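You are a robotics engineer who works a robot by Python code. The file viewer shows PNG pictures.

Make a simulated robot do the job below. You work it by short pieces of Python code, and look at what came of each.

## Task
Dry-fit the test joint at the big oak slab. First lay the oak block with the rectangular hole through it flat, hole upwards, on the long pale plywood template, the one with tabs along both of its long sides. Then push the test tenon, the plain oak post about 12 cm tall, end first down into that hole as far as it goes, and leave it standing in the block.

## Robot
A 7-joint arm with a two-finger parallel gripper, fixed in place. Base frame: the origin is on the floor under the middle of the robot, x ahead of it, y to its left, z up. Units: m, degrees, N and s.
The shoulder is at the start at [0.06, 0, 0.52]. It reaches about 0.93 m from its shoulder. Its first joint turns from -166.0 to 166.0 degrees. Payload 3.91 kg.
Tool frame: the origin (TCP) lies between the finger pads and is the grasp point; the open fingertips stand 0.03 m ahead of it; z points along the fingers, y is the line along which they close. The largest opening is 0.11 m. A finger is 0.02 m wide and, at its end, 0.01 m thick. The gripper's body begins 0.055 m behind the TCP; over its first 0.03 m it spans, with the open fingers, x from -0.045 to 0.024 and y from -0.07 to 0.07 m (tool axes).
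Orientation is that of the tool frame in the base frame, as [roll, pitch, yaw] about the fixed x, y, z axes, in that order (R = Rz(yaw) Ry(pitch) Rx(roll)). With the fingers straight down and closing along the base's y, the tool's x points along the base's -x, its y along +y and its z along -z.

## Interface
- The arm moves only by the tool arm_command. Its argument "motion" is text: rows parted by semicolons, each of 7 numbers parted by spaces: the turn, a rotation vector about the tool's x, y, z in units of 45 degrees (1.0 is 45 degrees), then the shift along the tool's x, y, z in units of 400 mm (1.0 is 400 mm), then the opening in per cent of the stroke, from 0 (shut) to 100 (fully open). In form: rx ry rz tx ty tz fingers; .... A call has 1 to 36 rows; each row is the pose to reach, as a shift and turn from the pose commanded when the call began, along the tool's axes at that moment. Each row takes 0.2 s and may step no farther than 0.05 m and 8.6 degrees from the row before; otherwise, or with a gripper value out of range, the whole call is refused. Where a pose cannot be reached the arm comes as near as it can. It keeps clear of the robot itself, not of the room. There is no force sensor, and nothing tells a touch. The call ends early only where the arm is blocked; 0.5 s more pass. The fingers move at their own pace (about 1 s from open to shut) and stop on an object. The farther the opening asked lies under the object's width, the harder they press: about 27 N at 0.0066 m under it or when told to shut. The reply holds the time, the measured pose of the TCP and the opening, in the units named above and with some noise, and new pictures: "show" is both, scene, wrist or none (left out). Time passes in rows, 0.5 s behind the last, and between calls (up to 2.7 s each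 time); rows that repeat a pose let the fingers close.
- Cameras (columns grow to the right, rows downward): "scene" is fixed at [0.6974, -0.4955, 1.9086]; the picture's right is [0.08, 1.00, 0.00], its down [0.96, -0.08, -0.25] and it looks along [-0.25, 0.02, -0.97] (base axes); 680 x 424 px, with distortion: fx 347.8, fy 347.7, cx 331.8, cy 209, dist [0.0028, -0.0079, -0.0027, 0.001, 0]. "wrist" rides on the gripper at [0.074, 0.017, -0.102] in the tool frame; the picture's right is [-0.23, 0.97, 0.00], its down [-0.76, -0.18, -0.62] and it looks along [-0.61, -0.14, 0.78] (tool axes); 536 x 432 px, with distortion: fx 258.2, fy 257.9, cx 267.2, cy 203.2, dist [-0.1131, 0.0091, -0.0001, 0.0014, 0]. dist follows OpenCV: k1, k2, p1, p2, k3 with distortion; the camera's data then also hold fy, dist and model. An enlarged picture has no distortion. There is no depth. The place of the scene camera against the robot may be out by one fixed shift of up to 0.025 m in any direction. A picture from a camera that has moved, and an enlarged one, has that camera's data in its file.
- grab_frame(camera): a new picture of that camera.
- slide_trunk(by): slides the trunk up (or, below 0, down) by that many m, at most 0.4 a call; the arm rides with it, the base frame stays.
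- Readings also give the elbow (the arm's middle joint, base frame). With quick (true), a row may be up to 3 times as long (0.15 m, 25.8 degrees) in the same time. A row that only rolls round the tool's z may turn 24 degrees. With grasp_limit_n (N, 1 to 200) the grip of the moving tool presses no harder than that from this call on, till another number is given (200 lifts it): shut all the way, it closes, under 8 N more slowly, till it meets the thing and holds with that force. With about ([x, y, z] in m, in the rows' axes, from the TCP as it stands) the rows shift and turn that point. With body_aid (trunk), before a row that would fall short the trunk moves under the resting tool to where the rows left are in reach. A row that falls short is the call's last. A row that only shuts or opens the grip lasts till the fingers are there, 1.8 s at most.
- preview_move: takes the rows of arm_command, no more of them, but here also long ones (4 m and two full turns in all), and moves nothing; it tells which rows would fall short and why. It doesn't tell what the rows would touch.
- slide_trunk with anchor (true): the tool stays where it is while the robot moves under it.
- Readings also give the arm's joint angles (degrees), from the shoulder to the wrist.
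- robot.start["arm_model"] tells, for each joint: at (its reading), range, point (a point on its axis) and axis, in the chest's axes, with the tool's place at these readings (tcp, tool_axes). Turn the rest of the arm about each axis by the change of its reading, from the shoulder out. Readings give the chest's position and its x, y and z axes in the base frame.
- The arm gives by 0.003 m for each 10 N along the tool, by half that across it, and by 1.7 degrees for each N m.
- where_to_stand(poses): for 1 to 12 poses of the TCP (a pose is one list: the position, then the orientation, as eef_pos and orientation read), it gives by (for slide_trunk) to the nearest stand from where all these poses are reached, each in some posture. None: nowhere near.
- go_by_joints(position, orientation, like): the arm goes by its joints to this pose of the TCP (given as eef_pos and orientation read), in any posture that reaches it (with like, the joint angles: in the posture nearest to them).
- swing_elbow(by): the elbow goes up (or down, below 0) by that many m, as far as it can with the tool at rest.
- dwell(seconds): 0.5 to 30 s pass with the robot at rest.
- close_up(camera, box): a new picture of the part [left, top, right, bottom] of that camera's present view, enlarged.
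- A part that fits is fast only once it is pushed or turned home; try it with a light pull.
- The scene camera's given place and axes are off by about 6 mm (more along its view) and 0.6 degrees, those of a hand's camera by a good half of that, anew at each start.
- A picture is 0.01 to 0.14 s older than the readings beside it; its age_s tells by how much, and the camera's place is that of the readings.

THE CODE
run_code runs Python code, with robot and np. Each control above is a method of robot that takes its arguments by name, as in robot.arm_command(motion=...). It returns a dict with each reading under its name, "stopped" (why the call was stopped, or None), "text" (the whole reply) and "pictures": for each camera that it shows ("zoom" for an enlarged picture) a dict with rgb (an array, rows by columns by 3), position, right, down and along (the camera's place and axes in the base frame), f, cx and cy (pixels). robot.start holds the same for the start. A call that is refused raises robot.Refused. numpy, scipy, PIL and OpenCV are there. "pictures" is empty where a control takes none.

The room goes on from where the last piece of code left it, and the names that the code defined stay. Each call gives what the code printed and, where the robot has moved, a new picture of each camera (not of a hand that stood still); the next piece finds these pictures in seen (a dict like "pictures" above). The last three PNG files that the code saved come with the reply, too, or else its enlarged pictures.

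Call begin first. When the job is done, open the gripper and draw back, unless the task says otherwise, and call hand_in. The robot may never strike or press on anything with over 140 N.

Request:
begin()

```text
The code runs in /workdir/runs/start0.
time: 0.0
eef_pos: [0.447, -0.042, 0.831]
orientation: [-179.9, -0.1, 180.0]
finger_gap: 0.1101
joint angles: [-12.8, 5.8, -22.2, 65.7, 2.3, 108.8, -8.5]
elbow: [0.1346, 0.001, 0.8901]
trunk travel left (down, up): [-0.075, 0.115]
chest position: [0.0011, 0.0011, 0.5204]
chest axes: [[1.0, 0.0, -0.0014], [0.0, 1.0, -0.0009], [0.0014, 0.0009, 1.0]]
at 0 s; pictures: scene, wrist
```

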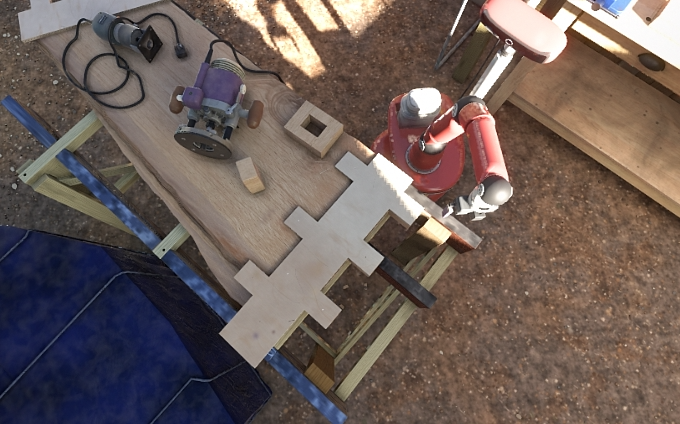

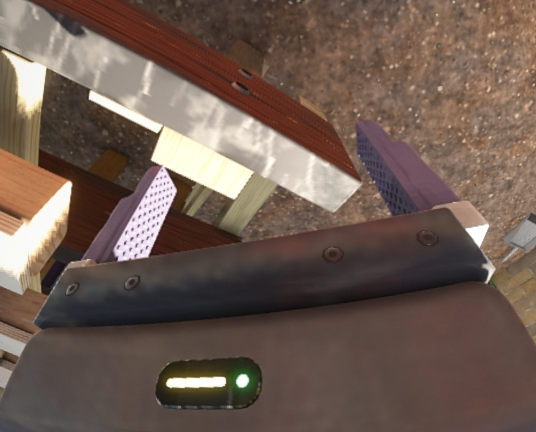

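```python
print(robot.start.keys())
for k,v in robot.start.items():
    if k!='pictures': print(k, v)
for k,v in robot.start['pictures'].items():
    print(k, {a:b for a,b in v.items() if a!='rgb'})
r=robot.close_up(camera='scene', box=[200,70,420,240])
print(r['text'])
r=robot.close_up(camera='scene', box=[270,85,360,175])
r=robot.close_up(camera='scene', box=[215,140,285,210])
```

```text
dict_keys(['stopped', 'text', 'time', 'eef_pos', 'orientation', 'finger_gap', 'joint angles', 'elbow', 'trunk travel left (down, up)', 'chest position', 'chest axes', 'pictures', 'arm_model'])
stopped None
text time: 0.0
eef_pos: [0.447, -0.042, 0.831]
orientation: [-179.9, -0.1, 180.0]
finger_gap: 0.1101
joint angles: [-12.8, 5.8, -22.2, 65.7, 2.3, 108.8, -8.5]
elbow: [0.1346, 0.001, 0.8901]
trunk travel left (down, up): [-0.075, 0.115]
chest position: [0.0011, 0.0011, 0.5204]
chest axes: [[1.0, 0.0, -0.0014], [0.0, 1.0, -0.0009], [0.0014, 0.0009, 1.0]]
time 0.0
eef_pos [0.447, -0.042, 0.831]
orientation [-179.9, -0.1, 180.0]
finger_gap 0.1101
joint angles [-12.8, 5.8, -22.2, 65.7, 2.3, 108.8, -8.5]
elbow [0.1346, 0.001, 0.8901]
trunk travel left (down, up) [-0.075, 0.115]
chest position [0.0011, 0.0011, 0.5204]
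chest axes [[1.0, 0.0, -0.0014], [0.0, 1.0, -0.0009], [0.0014, 0.0009, 1.0]]
arm_model {'at': [-12.85, 5.82, -22.2, 65.72, 2.29, 108.84, -8.53], 'range': [[-164.0, 164.0], [-84.0, 118.0], [-147.0, 147.0], [2.0, 147.0], [-164.0, 164.0], [-115.0, 115.0], [-172.0, 172.0]], 'point': [[0.0595, -0.0003, -0.1672], [0.0593, -0.0005, 0.0003], [0.0702, 0.002, 0.1121], [0.1332, 0.0014, 0.3693], [0.2246, -0.0108, 0.4411], [0.4445, -0.0437, 0.5174], [0.4446, -0.0437, 0.4474]], 'axis': [[0.0014, 0.0009, -1.0], [-0.2224, 0.975, 0.0006], [0.0975, 0.0217, 0.995], [0.1607, 0.9863, -0.0372], [0.9354, -0.1402, 0.3246], [0.148, 0.989, 0.0007], [0.0018, 0.0004, -1.0]], 'slides': [False, False, False, False, False, False, False], 'tcp': [0.4448, -0.0436, 0.3124], 'tool_axes': [[-1.0, -0.0003, -0.0018], [-0.0003, 1.0, 0.0004], [0.0018, 0.0004, -1.0]]}
scene {'position': array([ 0.6974, -0.4955,  1.9086]), 'right': array([0.0818, 0.9967, 0.    ]), 'down': array([ 0.9645, -0.0791, -0.252 ]), 'along': array([-0.2512,  0.0206, -0.9677]), 'f': 347.8, 'cx': 331.8, 'cy': 209.0, 'fy': 347.7, 'dist': array([ 0.0028, -0.0079, -0.0027,  0.001 ,  0.    ]), 'model': 'radial', 'age_s': 0.052}
wrist {'position': array([ 0.3728, -0.0246,  0.9321]), 'right': array([ 0.2284,  0.9735, -0.0027]), 'down': array([ 0.7622, -0.1771,  0.6226]), 'along': array([ 0.6057, -0.1443, -0.7825]), 'f': 258.2, 'cx': 267.2, 'cy': 203.2, 'fy': 257.9, 'dist': array([-1.131e-01,  9.100e-03, -1.000e-04,  1.400e-03,  0.000e+00]), 'model': 'radial', 'age_s': 0.045}
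2.49 times; it has an f, cx and cy of its own
at 0 s; pictures: 002_zoom.png, 003_zoom.png, 004_zoom.png
```

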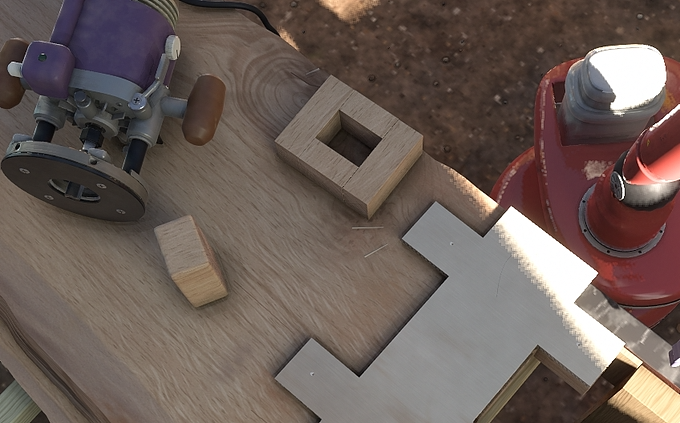

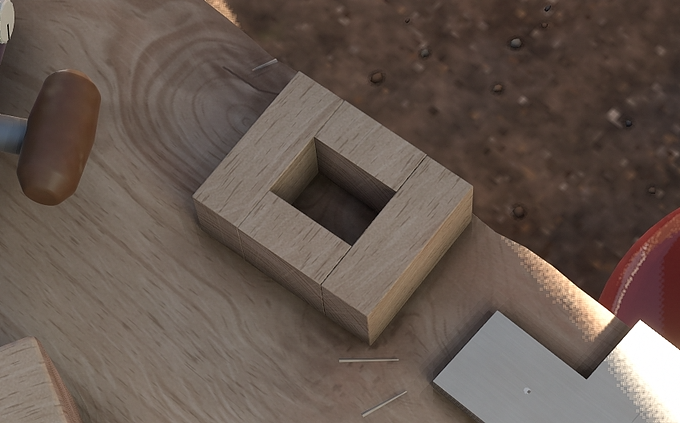

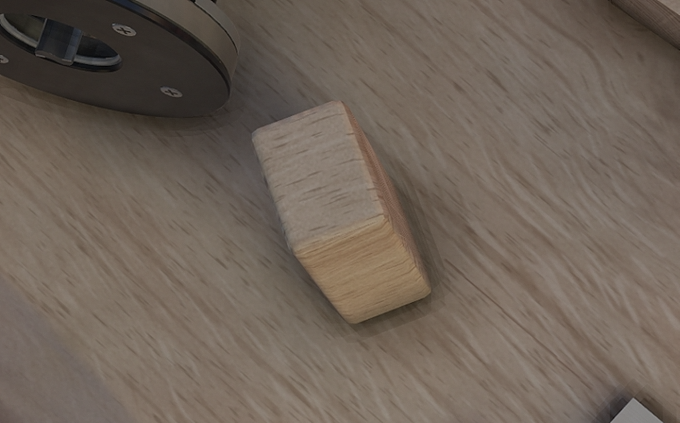

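```python
import cv2
from scipy.spatial.transform import Rotation as Rot
from PIL import Image
def ray(cam,u,v):
    fy=cam.get('fy',cam['f'])
    if 'dist' in cam and cam['dist'] is not None:
        K=np.array([[cam['f'],0,cam['cx']],[0,fy,cam['cy']],[0,0,1]])
        p=cv2.undistortPointsIter(np.array([[[u,v]]],float),K,np.array(cam['dist']),None,None,(3,100,1e-9))[0,0]
    else:
        p=[(u-cam['cx'])/cam['f'],(v-cam['cy'])/fy]
    d=p[0]*np.array(cam['right'])+p[1]*np.array(cam['down'])+np.array(cam['along'])
    return np.array(cam['position']),d/np.linalg.norm(d)
def atz(cam,u,v,z):
    o,d=ray(cam,u,v); return o+d*(z-o[2])/d[2]
def proj(cam,P):
    P=np.atleast_2d(P)-np.array(cam['position'])
    Q=np.stack([P@cam['right'],P@cam['down'],P@cam['along']],1)
    fy=cam.get('fy',cam['f'])
    K=np.array([[cam['f'],0,cam['cx']],[0,fy,cam['cy']],[0,0,1]])
    d=np.array(cam['dist']) if cam.get('dist') is not None else np.zeros(5)
    return cv2.projectPoints(Q,np.zeros(3),np.zeros(3),K,d)[0][:,0]
S0=robot.start['pictures']['scene']
zt=r['pictures']['zoom']
print({a:b for a,b in zt.items() if a!='rgb'})
for z in [0.7,0.75,0.8,0.85]:
    b=atz(zt,431,293,z); b2=atz(zt,352,324,z)
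    print(z,b,b2,atz(zt,388,218,z+0.12),atz(zt,293,253,z+0.12),atz(zt,342,99,z+0.12),atz(zt,250,132,z+0.12))
    print('  block',[atz(S0,u,v,z+0.05).round(3) for u,v in [(306,101),(343,125),(321,152),(284,127)]])
r2=robot.close_up(camera='scene', box=[200,130,500,380])
r3=robot.close_up(camera='scene', box=[0,0,340,212])
r3=robot.close_up(camera='scene', box=[360,120,540,280])
```

```text
{'position': array([ 0.6974, -0.4955,  1.9086]), 'right': array([0.0818, 0.9967, 0.    ]), 'down': array([ 0.9645, -0.0791, -0.252 ]), 'along': array([-0.2512,  0.0206, -0.9677]), 'f': 2102.9, 'cx': 834.8, 'cy': 416.7, 'age_s': 0.052}
0.7 [ 0.28690144 -0.70621931  0.7       ] [ 0.30257697 -0.75418164  0.7       ] [ 0.28253674 -0.70735601  0.82      ] [ 0.29856103 -0.75963052  0.82      ] [ 0.21016447 -0.73089493  0.82      ] [ 0.22570414 -0.78219031  0.82      ]
  block [array([-0.027, -0.533,  0.75 ]), array([ 0.083, -0.404,  0.75 ]), array([ 0.183, -0.492,  0.75 ]), array([ 0.073, -0.62 ,  0.75 ])]
0.75 [ 0.30388384 -0.69750181  0.75      ] [ 0.31891087 -0.74347993  0.75      ] [ 0.30159164 -0.69762535  0.87      ] [ 0.31687992 -0.74749886  0.87      ] [ 0.23254347 -0.72008311  0.87      ] [ 0.2473694  -0.76902246  0.87      ]
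  block [array([ 0.004, -0.531,  0.8  ]), array([ 0.109, -0.408,  0.8  ]), array([ 0.205, -0.492,  0.8  ]), array([ 0.1  , -0.615,  0.8  ])]
0.8 [ 0.32086624 -0.68878432  0.8       ] [ 0.33524477 -0.73277823  0.8       ] [ 0.32064654 -0.68789468  0.92      ] [ 0.33519882 -0.7353672   0.92      ] [ 0.25492246 -0.70927129  0.92      ] [ 0.26903465 -0.75585462  0.92      ]
  block [array([ 0.036, -0.53 ,  0.85 ]), array([ 0.136, -0.412,  0.85 ]), array([ 0.227, -0.493,  0.85 ]), array([ 0.127, -0.609,  0.85 ])]
0.85 [ 0.33784864 -0.68006682  0.85      ] [ 0.35157867 -0.72207652  0.85      ] [ 0.33970144 -0.67816402  0.97      ] [ 0.35351771 -0.72323554  0.97      ] [ 0.27730146 -0.69845947  0.97      ] [ 0.2906999  -0.74268677  0.97      ]
  block [array([ 0.067, -0.528,  0.9  ]), array([ 0.162, -0.416,  0.9  ]), array([ 0.249, -0.493,  0.9  ]), array([ 0.154, -0.604,  0.9  ])]
at 0 s; pictures: 005_zoom.png, 006_zoom.png, 007_zoom.png
```

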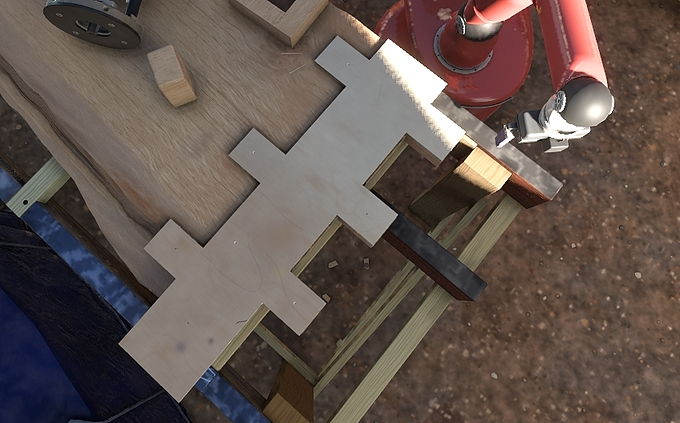

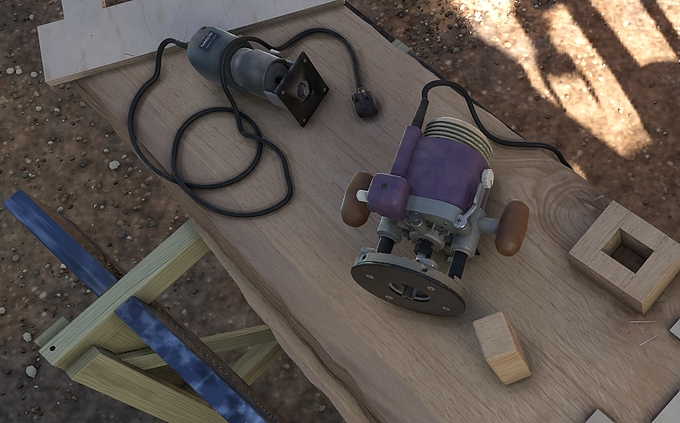

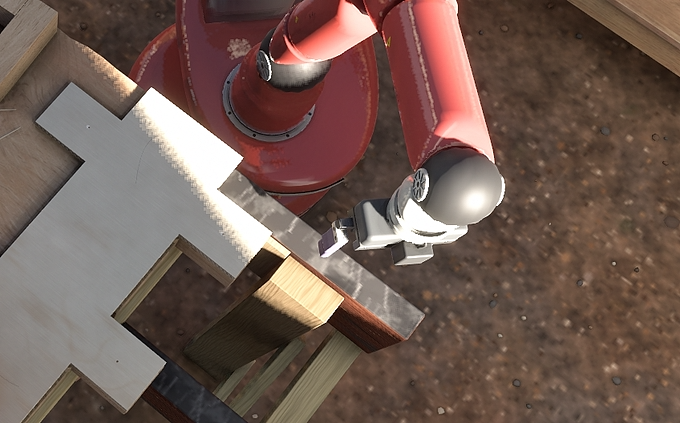

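```python
def Rm(o): return Rot.from_euler('xyz',o,degrees=True).as_matrix()
def eul(R): return Rot.from_matrix(R).as_euler('xyz',degrees=True)
AM=robot.start['arm_model']
def fk(q,chest):
    T=np.eye(4); pts=[]
    for i in range(7):
        a=np.array(AM['axis'][i]); a=a/np.linalg.norm(a); p=np.array(AM['point'][i])
        pts.append((T@np.r_[p,1])[:3]+chest)
        R=Rot.from_rotvec(a*np.radians(q[i]-AM['at'][i])).as_matrix()
        M=np.eye(4); M[:3,:3]=R; M[:3,3]=p-R@p
        T=T@M
    tcp=(T@np.r_[AM['tcp'],1])[:3]+chest
    R=T[:3,:3]@np.array(AM['tool_axes']).T
    return np.array(pts),tcp,R
def show(r):
    print({k:r[k] for k in ['stopped','time','eef_pos','orientation','finger_gap','joint angles','elbow','trunk travel left (down, up)'] if k in r})
r=robot.slide_trunk(by=0.11); show(r); print(r['text'])
print(fk(r['joint angles'],np.array(r['chest position'])))
```

```text
{'stopped': None, 'time': 1.9, 'eef_pos': [0.4467, -0.0429, 0.9397], 'orientation': [-179.9, -0.1, 180.0], 'finger_gap': 0.1101, 'joint angles': [-12.3, 5.7, -21.5, 65.9, 2.1, 108.8, -8.5], 'elbow': [0.1343, 0.001, 1.0018], 'trunk travel left (down, up)': [-0.185, 0.005]}
time: 1.9
eef_pos: [0.4467, -0.0429, 0.9397]
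orientation: [-179.9, -0.1, 180.0]
finger_gap: 0.1101
joint angles: [-12.3, 5.7, -21.5, 65.9, 2.1, 108.8, -8.5]
elbow: [0.1343, 0.001, 1.0018]
trunk travel left (down, up): [-0.185, 0.005]
chest position: [0.0004, 0.0009, 0.6301]
chest axes: [[1.0, 0.0, -0.0014], [0.0, 1.0, -0.0009], [0.0014, 0.0009, 1.0]]
(array([[ 5.99000000e-02,  6.00000000e-04,  4.62900000e-01],
       [ 5.96995257e-02,  3.99671098e-04,  6.30399999e-01],
       [ 7.03951804e-02,  2.74351935e-03,  7.42223115e-01],
       [ 1.32939409e-01,  1.87968876e-03,  9.99533576e-01],
       [ 2.24463835e-01, -1.02511098e-02,  1.07118665e+00],
       [ 4.44544319e-01, -4.27773836e-02,  1.14712565e+00],
       [ 4.44567920e-01, -4.28511897e-02,  1.07712563e+00]]), array([ 0.44462047, -0.0428935 ,  0.94212546]), array([[-1.00000076e+00, -1.14564481e-03,  7.08043174e-04],
       [-1.14682911e-03,  9.99999255e-01, -6.53865423e-04],
       [-7.07172964e-04, -6.54135294e-04, -1.00000124e+00]]))
at 2 s; pictures: scene, wrist
```

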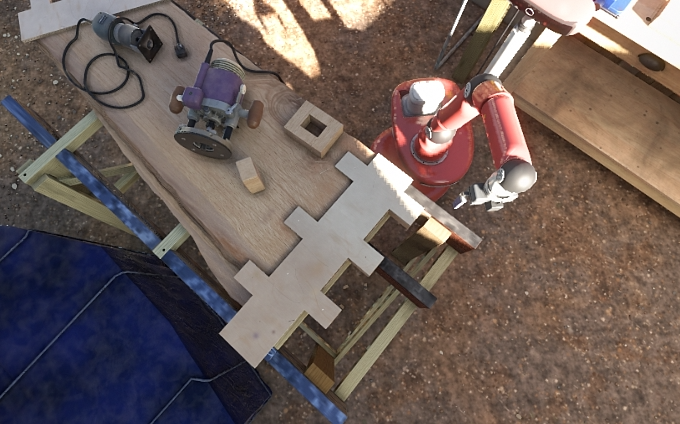

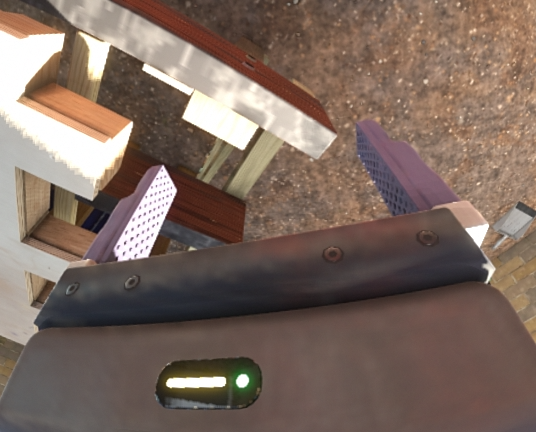

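```python
class St: pass
C=St(); C.p=np.array(r['eef_pos']); C.R=Rm(r['orientation']); C.g=100; C.last=r
def down(yaw): return Rm([180,0,yaw])
def mkrows(wps,step=0.04,astep=7.5,g=None,hold=0):
    rows=[]; p0,R0=C.p,C.R; pp,RR=p0,R0
    g=C.g if g is None else g
    for (p,R) in wps:
        p=np.array(p,float); R=RR if R is None else R
        rv=Rot.from_matrix(RR.T@R).as_rotvec()
        n=max(1,int(np.ceil(max(np.linalg.norm(p-pp)/step,np.degrees(np.linalg.norm(rv))/astep))))
        for i in range(1,n+1):
            pi=pp+(p-pp)*i/n; Ri=RR@Rot.from_rotvec(rv*i/n).as_matrix()
            t=R0.T@(pi-p0)/0.4; w=np.degrees(Rot.from_matrix(R0.T@Ri).as_rotvec())/45
            rows.append(' '.join('%.5f'%x for x in [*w,*t])+' %.2f'%g)
        pp,RR=p,R
    rows+= [rows[-1]]*hold
    return rows,pp,RR,g
def prev(wps,**k):
    rows,_,_,_=mkrows(wps,**k); print(robot.preview_move(motion='; '.join(rows))['text'])
def go(wps,step=0.04,astep=7.5,g=None,hold=0,showp='both',verbose=True,**kw):
    rows,p,R,g=mkrows(wps,step,astep,g,hold)
    assert len(rows)<=36,len(rows)
    r=robot.arm_command(motion='; '.join(rows),show=showp,**kw)
    C.g=g; C.last=r
    ep=np.array(r['eef_pos'])-p; ea=np.degrees(Rot.from_matrix(Rm(r['orientation'])@R.T).as_rotvec())
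    if r['stopped']:
        print('STOPPED',r['text']); C.p=np.array(r['eef_pos']); C.R=Rm(r['orientation'])
    else:
        C.p,C.R=p,R
    if verbose: show(r); print('  err mm',(ep*1000).round(1),'deg',ea.round(2))
    return r
def mv(p,R=None,**k): return go([(p,R)],**k)
w=[([0.447,-0.043,1.08],down(180)),([0.36,-0.27,1.08],down(140)),([0.25,-0.42,1.08],down(115))]
prev(w)
```

```text
would fall short: row 1, 2, 3, 4, 5, 6, 7, 8, 9, 10, 11, 12, 13, 14, 15, 16 (row 1: joint 6 at its end (1 is at the shoulder); short by 0.006 m and 0.0 degrees; no clear posture reaches the last pose from here; with body_aid the robot looks for a place from which the rows are in reach)
at 2 s; pictures: scene, wrist
```

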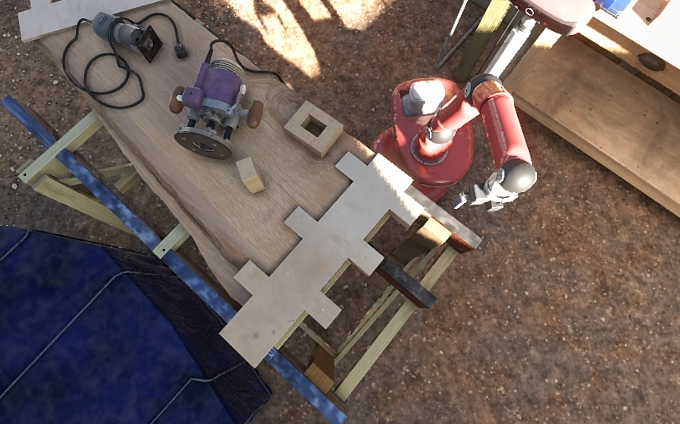

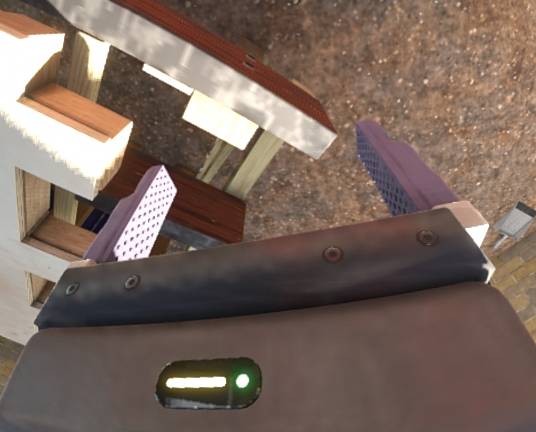

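```python
SH=np.array([0.06,0.0])
def pol(r_,az,z): return np.array([SH[0]+r_*np.cos(np.radians(az)),SH[1]+r_*np.sin(np.radians(az)),z])
def ori(az,tilt,flip=False):
    # fingers lean outward (towards azimuth az) by tilt from straight down; camera on robot side unless flip
    a=np.radians(az); t=np.radians(tilt)
    z=np.array([np.cos(a)*np.sin(t),np.sin(a)*np.sin(t),-np.cos(t)])
    y=np.array([-np.sin(a),np.cos(a),0])*(-1 if flip else 1)
    return np.stack([np.cross(y,z),y,z],1)
print(eul(ori(0,0)))
w=[(pol(0.39,-7,0.98),ori(-5,12)),(pol(0.37,-28,0.99),ori(-28,12)),(pol(0.36,-48,0.99),ori(-48,12))]
prev(w)
for nm,(u,v) in dict(t1=(378,153),t2=(412,181),t3=(425,209),t4=(220,332),t5=(254,368),edge=(345,135),tab1=(348,151),tab2=(299,206),tab3=(382,257)).items():
    p=atz(S0,u,v,0.82); print(nm,p.round(3),np.hypot(*(p[:2]-SH)).round(3),np.degrees(np.arctan2(p[1],p[0]-.06)).round(1))
```

```text
[180.   0. 180.]
every row is in reach
t1 [ 0.233 -0.301  0.82 ] 0.347 -60.1
t2 [ 0.341 -0.201  0.82 ] 0.346 -35.5
t3 [ 0.44  -0.172  0.82 ] 0.417 -24.4
t4 [ 0.764 -0.834  0.82 ] 1.092 -49.8
t5 [ 0.872 -0.736  0.82 ] 1.096 -42.2
edge [ 0.158 -0.406  0.82 ] 0.418 -76.4
tab1 [ 0.218 -0.401  0.82 ] 0.431 -68.6
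tab2 [ 0.396 -0.578  0.82 ] 0.668 -59.8
tab3 [ 0.582 -0.329  0.82 ] 0.617 -32.2
at 2 s; pictures: scene, wrist
```

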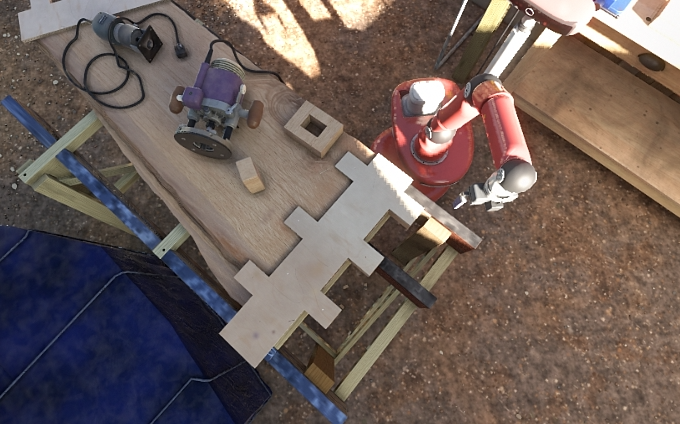

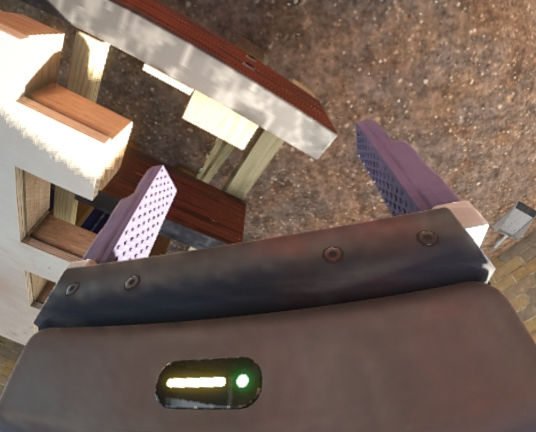

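```python
def tri(obs):
    A=np.zeros((3,3)); b=np.zeros(3); rs=[]
    for cam,u,v in obs:
        o,d=ray(cam,u,v); M=np.eye(3)-np.outer(d,d); A+=M; b+=M@o; rs.append((o,M))
    p=np.linalg.solve(A,b); return p,[round(1000*np.linalg.norm(M@(p-o)),1) for o,M in rs]
W1=seen['wrist']
zc=r3['pictures']['zoom']
a=tri([(W1,132,121),(zc,271,234)]); b=tri([(W1,96,195),(zc,234,279)]); print(a,b)
if max(a[0][2],b[0][2])<0.88:
    r=go(w); W2=r['pictures']['wrist']
```

```text
(array([ 0.43086283, -0.17221243,  0.80341217]), [np.float64(3.8), np.float64(3.8)]) (array([ 0.48754544, -0.23471948,  0.8338795 ]), [np.float64(6.2), np.float64(6.2)])
{'stopped': None, 'time': 4.5, 'eef_pos': [0.3008, -0.2662, 0.9896], 'orientation': [179.7, 12.1, 131.8], 'finger_gap': 0.1101, 'joint angles': [6.1, -2.9, -38.8, 66.3, -2.3, 104.0, 2.4], 'elbow': [0.0685, -0.0252, 1.0055], 'trunk travel left (down, up)': [-0.185, 0.005]}
  err mm [-0.1  1.3 -0.4] deg [ 0.12 -0.29 -0.14]
at 4 s; pictures: scene, wrist
```

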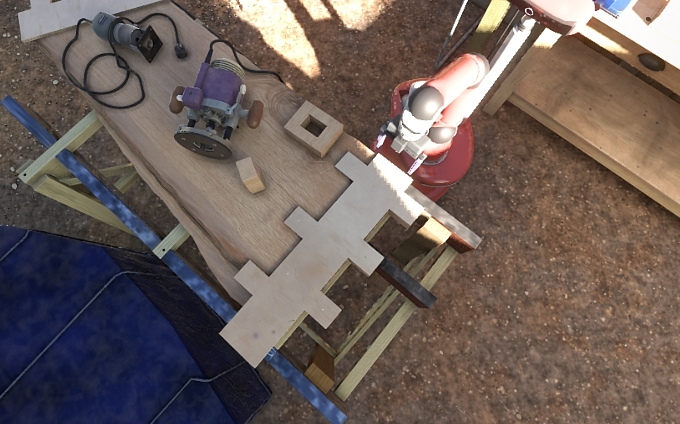

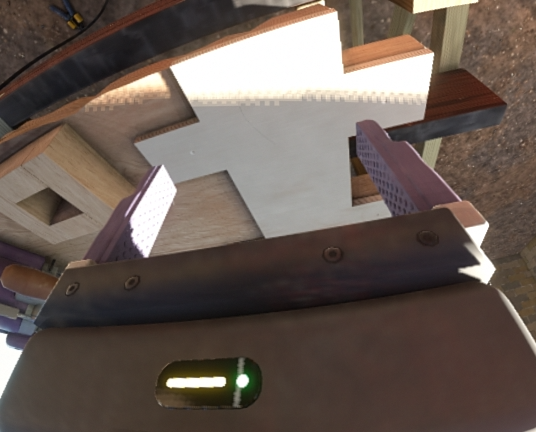

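```python
PICS={}
def cu(name,camera,box,save=False):
    z=robot.close_up(camera=camera,box=box)['pictures']['zoom']; z=dict(z); z['camera']=camera; z['p']=C.p.copy(); z['R']=C.R.copy(); z['meas']=(np.array(C.last['eef_pos']),Rm(C.last['orientation']))
    PICS[name]=z
    if save: Image.fromarray(z['rgb']).save(name+'.png')
    return z
cu('A1','wrist',[0,60,268,276]); cu('A2','wrist',[200,0,468,216])
w=[(pol(0.39,-65,0.99),ori(-65,12)),(pol(0.42,-84,0.98),ori(-84,10))]
prev(w)
r=go(w); W3=r['pictures']['wrist']
```

```text
every row is in reach
{'stopped': None, 'time': 6.3, 'eef_pos': [0.1028, -0.4184, 0.9795], 'orientation': [179.4, 9.9, 95.8], 'finger_gap': 0.1101, 'joint angles': [41.6, 13.0, -60.1, 55.5, 15.1, 107.7, -10.0], 'elbow': [0.1187, -0.0929, 0.9902], 'trunk travel left (down, up)': [-0.185, 0.005]}
  err mm [-1.1 -0.7 -0.5] deg [ 0.16 -0.58 -0.1 ]
at 6 s; pictures: scene, wrist, 016_zoom.png, 017_zoom.png
```

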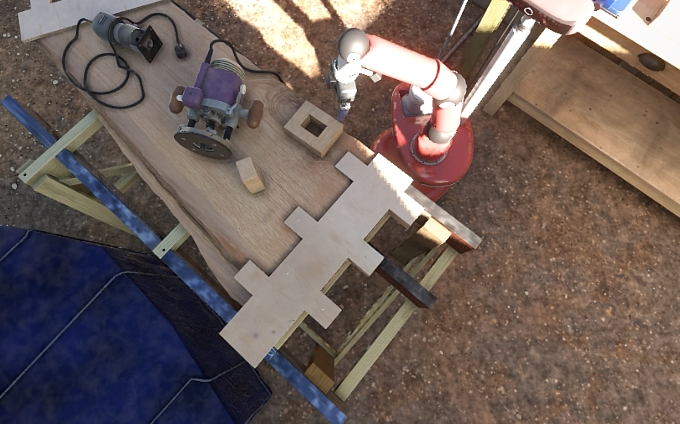

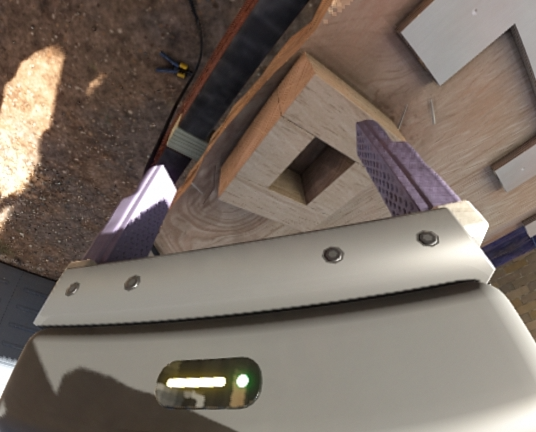

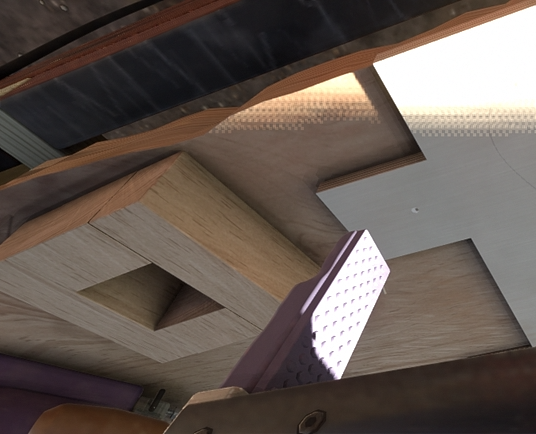

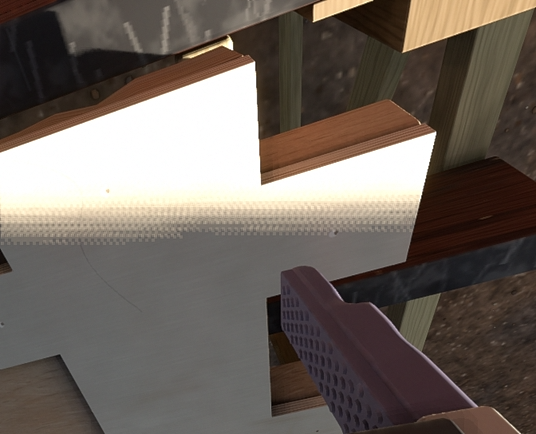

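```python
cu('B1','wrist',[200,40,430,240]); cu('B2','wrist',[380,0,536,200]); cu('SB','scene',[262,92,375,163])
```

```text
at 6 s; pictures: 021_zoom.png, 022_zoom.png, 023_zoom.png
```

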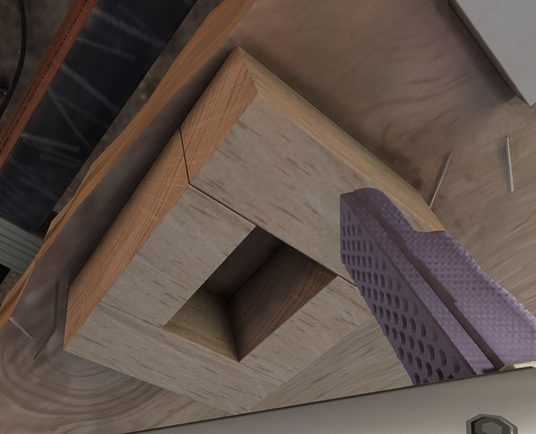

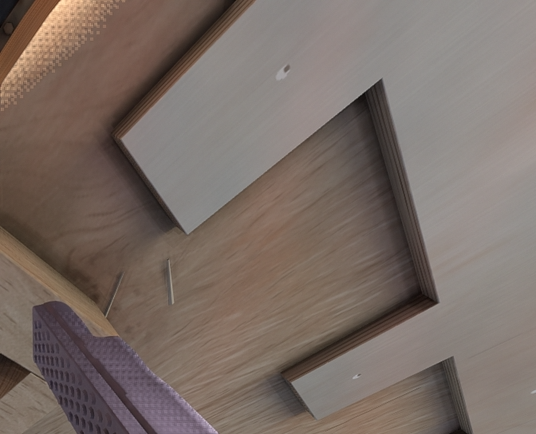

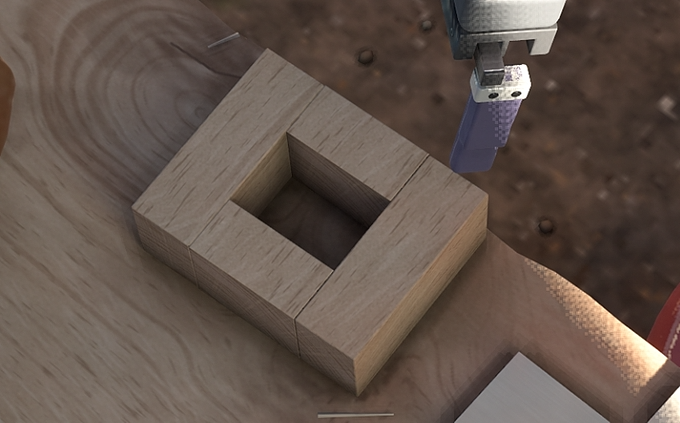

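```python
P=PICS
obs={
'bN':[('A1',139,202),('B1',258,92),('SB',487,195)],
'bN0':[('A1',183,152),('B1',239,46)],
'bW':[('B1',64,349),('SB',267,48)],
'bS':[('A1',164,362),('SB',132,208)],
'hN':[('A1',154,263),('B1',256,225),('SB',390,202)],
'hW':[('A1',78,291),('B1',163,325),('SB',287,132)],
'hS':[('A1',155,331),('B1',239,362),('SB',230,200)],
'hE':[('A1',224,306),('B1',338,275),('SB',334,271)],
'tabA':[('A1',316,193),('B2',117,139),('SB',519,352)],
'tabIn':[('A1',470,238),('B2',382,79),('A2',60,354)],
}
for k,o in obs.items():
    oo=[(P[n],u,v) for n,u,v in o]
    p,e=tri(oo); s=''
    ww=[x for x in oo if x[0]['camera']=='wrist']
    if len(ww)>1: p2,e2=tri(ww); s=f'{p2.round(4)} {np.array(e2)}'
    print(k,p.round(4),np.array(e),'| wrist',s)
```

```text
bN [ 0.1435 -0.4096  0.8772] [7.2 5.4 6.5] | wrist [ 0.1426 -0.3995  0.8902] [1.1 1.1]
bN0 [ 0.1428 -0.3991  0.8438] [0.5 0.5] | wrist [ 0.1428 -0.3991  0.8438] [0.5 0.5]
bW [ 0.0412 -0.5287  0.8694] [3. 3.] | wrist 
bS [ 0.1353 -0.6074  0.8771] [5.3 5.3] | wrist 
hN [ 0.1438 -0.4645  0.8766] [6.6 3.7 5.1] | wrist [ 0.1429 -0.4529  0.8884] [0.9 0.9]
hW [ 0.0961 -0.5186  0.8762] [6.2 2.6 5.1] | wrist [ 0.0977 -0.5045  0.888 ] [1. 1.]
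hS [ 0.1355 -0.5529  0.8775] [6.1 1.7 5. ] | wrist [ 0.1348 -0.5389  0.888 ] [0.5 0.5]
hE [ 0.1826 -0.4981  0.8769] [7.3 3.6 5. ] | wrist [ 0.1797 -0.4837  0.8893] [0.3 0.3]
tabA [ 0.2208 -0.3977  0.8373] [6.6 5.8 5.6] | wrist [ 0.2163 -0.3888  0.8509] [0.8 0.8]
tabIn [ 0.3193 -0.3807  0.8529] [0.4 0.6 0.5] | wrist [ 0.3193 -0.3807  0.8529] [0.4 0.6 0.5]
at 6 s; pictures: none, as the robot has not moved
```

```python
w=[(np.array([0.15,-0.455,0.97]),ori(-120,12))]
prev(w)
w2=[(np.array([0.11,-0.45,0.97]),ori(-41,14))]
prev(w+w2)
```

```text
every row is in reach
every row is in reach
at 6 s; pictures: scene, wrist
```

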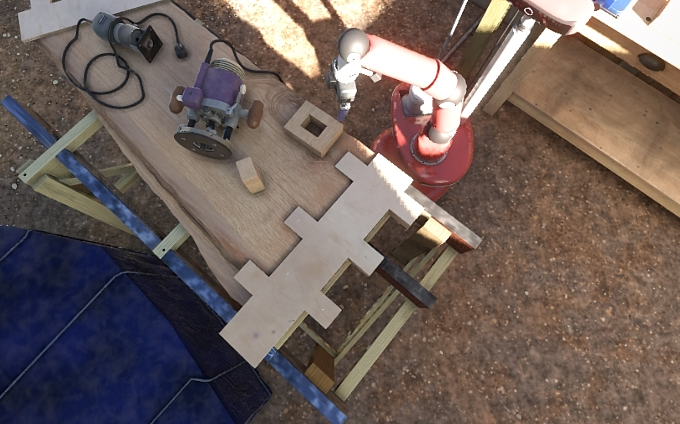

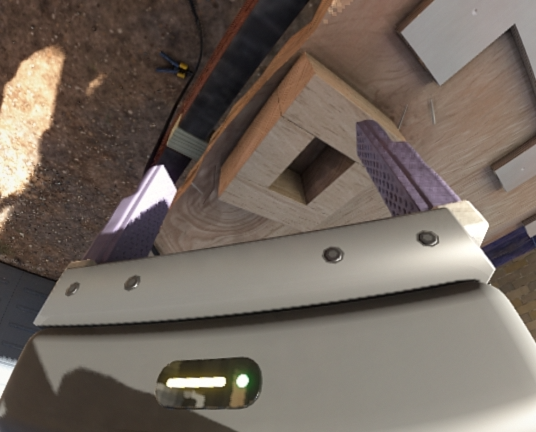

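```python
r=go(w); cu('C1','wrist',[150,30,400,232],True)
r=go(w2); cu('D1','wrist',[150,30,400,232],True); cu('D2','wrist',[330,0,536,200],True)
```

```text
{'stopped': None, 'time': 8.5, 'eef_pos': [0.1497, -0.4555, 0.9708], 'orientation': [179.8, 11.7, 60.0], 'finger_gap': 0.1101, 'joint angles': [41.3, 24.4, -67.0, 46.3, 20.6, 110.1, 25.4], 'elbow': [0.1649, -0.1386, 0.964], 'trunk travel left (down, up)': [-0.185, 0.005]}
  err mm [-0.3 -0.5  0.8] deg [ 0.16 -0.32  0.04]
{'stopped': None, 'time': 11.1, 'eef_pos': [0.1084, -0.4489, 0.9703], 'orientation': [179.8, 13.9, 138.9], 'finger_gap': 0.1101, 'joint angles': [57.4, 16.8, -49.2, 51.3, 26.7, 108.9, -52.9], 'elbow': [0.1058, -0.1263, 0.9826], 'trunk travel left (down, up)': [-0.185, 0.005]}
  err mm [-1.6  1.1  0.3] deg [ 0.21 -0.05 -0.05]
at 11 s; pictures: scene, wrist, C1.png, D1.png, D2.png
```

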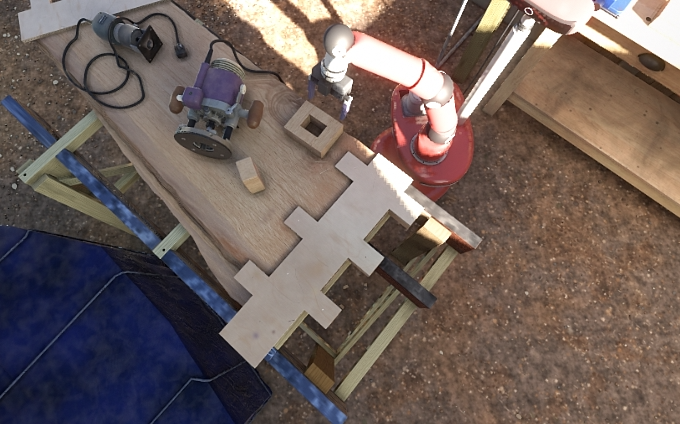

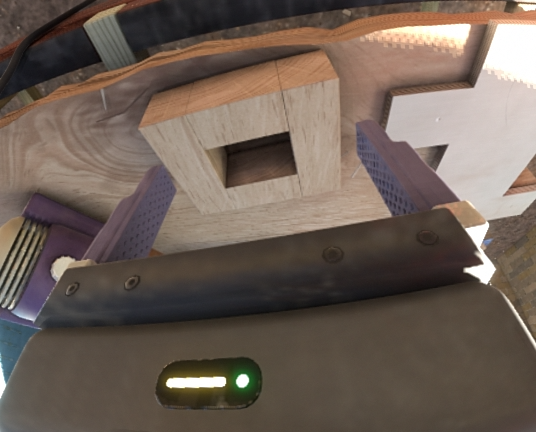

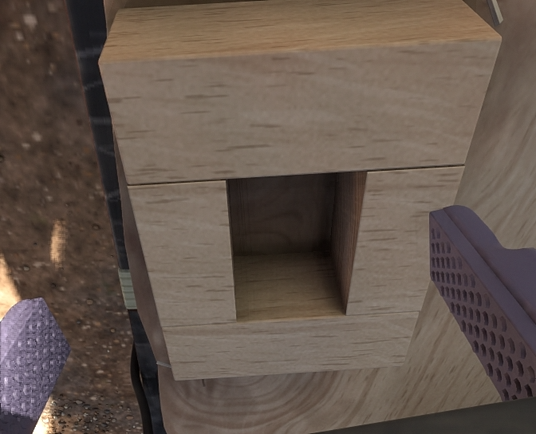

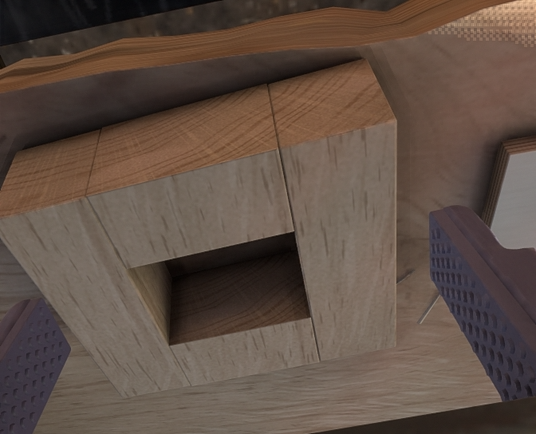

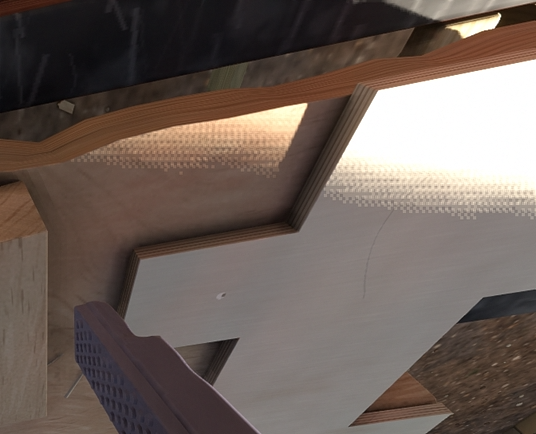

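```python
cu('ST1','scene',[320,145,433,216]); cu('ST2','scene',[280,195,393,280]); cu('STn','scene',[195,135,308,206])
```

```text
at 11 s; pictures: 033_zoom.png, 034_zoom.png, 035_zoom.png
```

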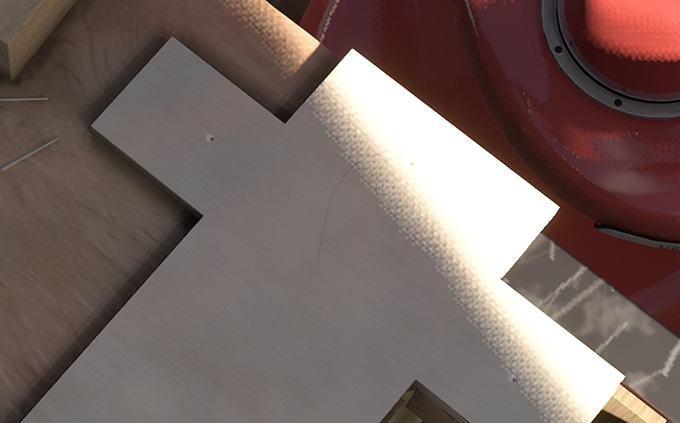

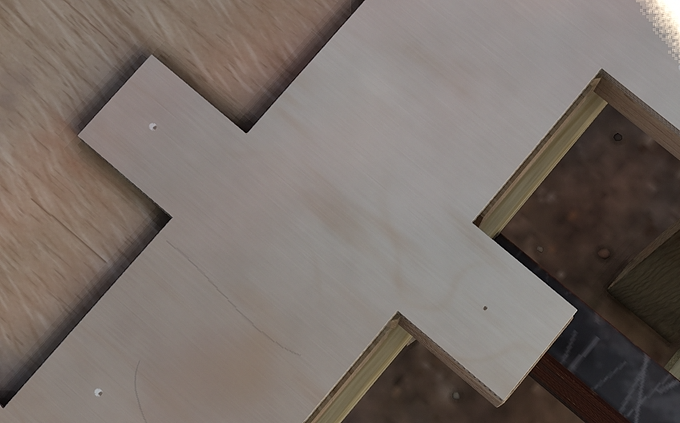

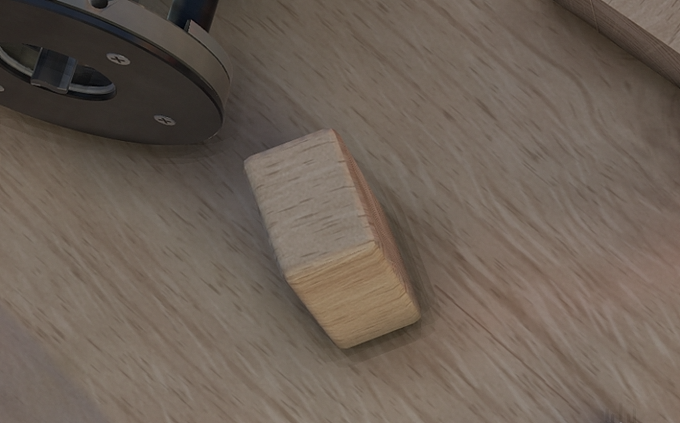

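```python
from scipy.optimize import least_squares
OB={
'bN':[('A1',139,202),('B1',258,92),('SB',487,195),('C1',100,65),('D1',397,119)],
'bN0':[('A1',183,152),('B1',239,46),('C1',118,8),('D1',365,57),('SB',486,236)],
'bW':[('B1',64,349),('SB',267,48),('C1',174,380)],
'bW0':[('D1',18,151)],
'bS':[('A1',164,362),('SB',132,208),('C1',407,364),('D1',123,397)],
'bS0':[('SB',138,245)],
'bE':[('SB',354,362),('C1',501,38),('D1',395,347)],
'bE0':[('SB',359,397)],
'hN':[('A1',154,263),('B1',256,225),('SB',390,202),('C1',227,179),('D1',295,231)],
'hW':[('A1',78,291),('B1',163,325),('SB',287,132),('C1',237,320),('D1',128,268)],
'hS':[('A1',155,331),('B1',239,362),('SB',230,200),('C1',346,315),('D1',168,346)],
'hE':[('A1',224,306),('B1',338,275),('SB',334,271),('C1',368,170),('D1',311,318)],
'tA':[('A1',316,193),('B2',117,139),('D2',136,260),('ST1',172,36),('SB',519,352)],
'tB':[('B2',188,234),('ST1',90,126)],
'tC':[('A1',426,159),('D2',299,231),('ST1',285,123)],
'tD':[('A1',470,238),('B2',382,79),('A2',60,354),('D2',239,338),('ST1',203,216)],
'tE':[('A1',373,64),('D2',377,90),('ST1',352,48)],
'tF':[('A2',255,62),('ST1',560,208)],
'tG':[('A2',261,184),('ST1',501,278)],
'tH':[('A2',436,131),('ST1',625,377)],
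'tI':[('A2',267,297),('D2',483,297),('ST1',415,379),('ST2',601,68)],
'tJ':[('B2',439,303),('ST2',246,132),('A1',531,346)],
'tK':[('B2',289,381),('ST2',151,54)],
'tL':[('B2',315,420),('ST2',78,134)],
'tM':[('B2',453,356),('ST2',172,217)],
'tN':[('A2',272,416),('D2',349,427),('ST2',472,222)],
}
def camfix(c,xw,xs,xv=np.zeros(6)):
    B=np.stack([c['right'],c['down'],c['along']],1); u,_,vt=np.linalg.svd(B); B=u@vt
    o=dict(c)
    if c['camera']=='wrist':
        R=c['meas'][1]; p=np.array(c['position'])+R@xw[:3]; B=B@Rot.from_rotvec(xw[3:]).as_matrix()
        dR=Rot.from_rotvec(xv[3:]).as_matrix(); p=c['meas'][0]+dR@(p-c['meas'][0])+xv[:3]; B=dR@B
    else:
        p=np.array(c['position'])+xs[:3]; B=B@Rot.from_rotvec(xs[3:]).as_matrix()
    o['position']=p; o['right'],o['down'],o['along']=B.T
    return o
def pin(c,Pt):
    q=np.atleast_2d(Pt)-c['position']; z=q@c['along']
    return np.stack([c['f']*(q@c['right'])/z+c['cx'],c['f']*(q@c['down'])/z+c['cy']],1)
def blockpts(x,y,zt,yaw,L,W,l,w_,h):
    a=np.array([np.cos(yaw),np.sin(yaw),0]); b=np.array([np.sin(yaw),-np.cos(yaw),0]); c=np.array([x,y,zt]); o={}
    for n,(s,t) in dict(N=(1,-1),E=(1,1),S=(-1,1),W=(-1,-1)).items():
        o['b'+n]=c+s*a*L/2+t*b*W/2; o['b'+n+'0']=o['b'+n]-[0,0,h]; o['h'+n]=c+s*a*l/2+t*b*w_/2; o['h'+n+'0']=o['h'+n]-[0,0,h]
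    return o
tn=[k for k in OB if k[0]=='t']; views='ABCD'
def unpack(x):
    xw,xs,xb,zt=x[:6],x[6:12],x[12:21],x[21]; pts=blockpts(*xb)
    for i,k in enumerate(tn): pts[k]=np.r_[x[22+2*i:24+2*i],zt]
    xv=x[22+2*len(tn):].reshape(-1,6)
    return xw,xs,xb,pts,xv
def res(x,pr=False):
    xw,xs,xb,pts,xv=unpack(x); out=[]
    cams={n:camfix(c,xw,xs,xv[views.index(n[0])] if c['camera']=='wrist' else np.zeros(6)) for n,c in PICS.items() if c['camera']=='scene' or n[0] in views}
    for k,o in OB.items():
        for n,u,v in o:
            e=pin(cams[n],pts[k])[0]-[u,v]; out+=list(e/1.0)
            if pr and np.abs(e).max()>2: print(k,n,e.round(1))
    out+=list(xw[:3]/0.003)+list(xw[3:]/np.radians(0.35))+list(xs[:3]/0.015)+list(xs[3:]/np.radians(0.6))
    out+=list((xv[:,:3]/0.0007).ravel())+list((xv[:,3:]/np.radians(0.15)).ravel())
    return np.array(out)
x0=np.r_[np.zeros(12),0.139,-0.497,0.889,np.radians(49),0.147,0.115,0.069,0.048,0.047,0.852,np.concatenate([atz(PICS[OB[k][-1][0]],*OB[k][-1][1:],0.852)[:2] for k in tn]),np.zeros(6*len(views))]
sol=least_squares(res,x0,loss='soft_l1',x_scale=1e-3)
XW,XS,XB,PTS,XV=unpack(sol.x); e=res(sol.x,True); print('rms',np.sqrt((e**2).mean()))
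sd=np.sqrt(np.diag(np.linalg.inv(sol.jac.T@sol.jac)))
np.set_printoptions(precision=4,suppress=True,linewidth=150)
print('wrist',XW[:3],np.degrees(XW[3:]),sd[:3]); print('scene',XS[:3],np.degrees(XS[3:]),sd[6:9]); print('block',XB,np.degrees(XB[3]),sd[12:21]); print('templ z',sol.x[21],sd[21])
for k in tn: print(k,PTS[k])
print(XV[:,:3]*1000,np.degrees(XV[:,3:]))
```

```text
bN C1 [-0.7 -3.9]
bN0 D1 [2.  1.6]
bS C1 [-3.4  0.9]
bS0 SB [5.9 4.3]
bE C1 [ 2.5 -0.2]
hE A1 [2.  1.1]
tA B2 [2.  0.4]
tA D2 [ 3.1 -1. ]
tJ A1 [2.7 5. ]
rms 1.040836956058535
wrist [-0.004   0.0045  0.0002] [-0.3353 -0.0974  0.1829] [0.0012 0.0009 0.0029]
scene [-0.0155  0.0142 -0.0047] [-0.2525 -0.2419  0.0586] [0.0059 0.0063 0.005 ]
block [ 0.1427 -0.5006  0.8871  0.8526  0.1491  0.1198  0.0701  0.0502  0.0487] 48.850158115261586 [0.0009 0.0009 0.0032 0.0036 0.0007 0.0006 0.0004 0.0004 0.0006]
templ z 0.8481202265674244 0.003203594442084714
tA [ 0.2219 -0.3944  0.8481]
tB [ 0.2711 -0.4432  0.8481]
tC [ 0.2781 -0.3376  0.8481]
tD [ 0.3275 -0.3874  0.8481]
tE [ 0.2375 -0.2967  0.8481]
tF [ 0.3385 -0.1962  0.8481]
tG [ 0.3751 -0.2329  0.8481]
tH [ 0.4341 -0.175   0.8481]
tI [ 0.4263 -0.285   0.8481]
tJ [ 0.4489 -0.5111  0.8481]
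tK [ 0.3932 -0.5674  0.8481]
tL [ 0.4411 -0.6162  0.8481]
tM [ 0.4987 -0.5606  0.8481]
tN [ 0.5173 -0.376   0.8481]
[[ 0.0095  0.2132  0.0967]
 [-0.0844 -0.2183 -1.2054]
 [ 0.0299 -0.0333  0.6612]
 [ 0.0681  0.0153  0.0388]] [[-0.0539 -0.1161 -0.0937]
 [ 0.006   0.1913  0.021 ]
 [-0.0773 -0.0379 -0.0507]
 [ 0.0694  0.0673  0.072 ]]
at 11 s; pictures: none, as the robot has not moved
```

```python
byaw=np.degrees(XB[3]); bc=XB[:3].copy()
bb=np.array([np.sin(XB[3]),-np.cos(XB[3]),0])
gp=bc-0.0425*bb
Rg=ori(byaw-180,0)
tc=(PTS['tC']+PTS['tG']+PTS['tD']+PTS['tI'])/4
tdir=(PTS['tJ']+PTS['tN'])/2-(PTS['tC']+PTS['tG'])/2; tdir/=np.linalg.norm(tdir); taz=np.degrees(np.arctan2(tdir[1],tdir[0]))
pp=tc-0.0425*tdir; Rp=ori(taz-90,0)
print(gp,byaw,tc,taz,pp)
def Z(p,z): return np.array([p[0],p[1],z])
w=[(Z(gp,0.955),ori(-110,10)),(Z(gp,0.932),Rg)]
prev(w+[(Z(gp,0.879),Rg),(Z(gp,0.925),Rg),(Z(pp,0.925),Rp),(Z(pp,0.89),Rp)])
```

```text
[ 0.1107 -0.4727  0.8871] 48.850158115261586 [ 0.3517 -0.3107  0.8481] -45.31735669025409 [ 0.3218 -0.2805  0.8481]
every row is in reach
at 11 s; pictures: scene, wrist
```

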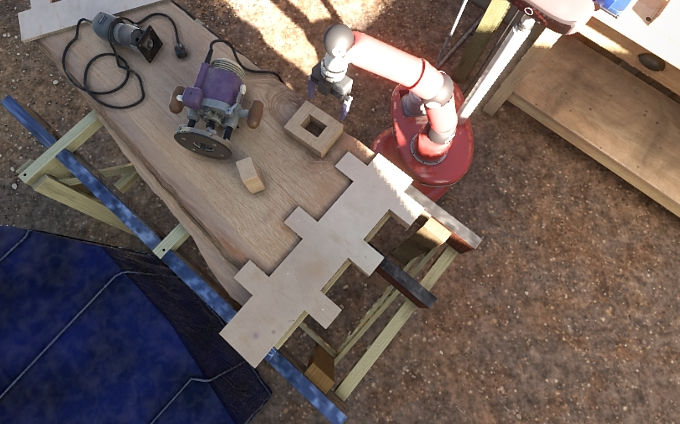

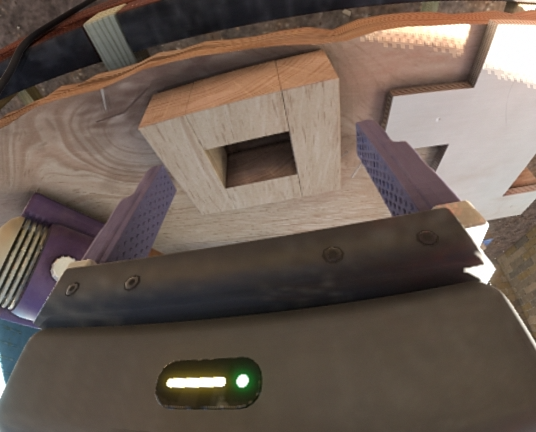

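```python
cu('F0','wrist',[100,80,440,270])
r=go(w,g=50,hold=2); cu('E1','wrist',[120,20,400,246]); cu('SE','scene',[262,70,375,163])
c=camfix(PICS['E1'],XW,XS)
print({k:pin(c,PTS[k])[0].round(0) for k in ['hN','hE','hS','hW','bN','bW']})
for s in (-1,1):
    print([pin(c,np.array(r['eef_pos'])+Rm(r['orientation'])@[x,s*r['finger_gap']/2,0.03])[0].round(0) for x in (-0.01,0.01)])
```

```text
{'stopped': None, 'time': 14.6, 'eef_pos': [0.109, -0.4732, 0.9337], 'orientation': [180.0, -0.2, 48.9], 'finger_gap': 0.0553, 'joint angles': [65.0, 24.2, -37.8, 44.5, 16.2, 115.1, 38.0], 'elbow': [0.1141, -0.1739, 0.9603], 'trunk travel left (down, up)': [-0.185, 0.005]}
  err mm [-1.7 -0.5  1.7] deg [ 0.15 -0.13  0.05]
{'hN': array([301., 137.]), 'hE': array([470.,  93.]), 'hS': array([466., 296.]), 'hW': array([337., 321.]), 'bN': array([140.,  12.]), 'bW': array([277., 404.])}
[array([203., 319.]), array([182., 270.])]
[array([358., 287.]), array([350., 233.])]
at 15 s; pictures: scene, wrist, 038_zoom.png, 040_zoom.png, 041_zoom.png
```

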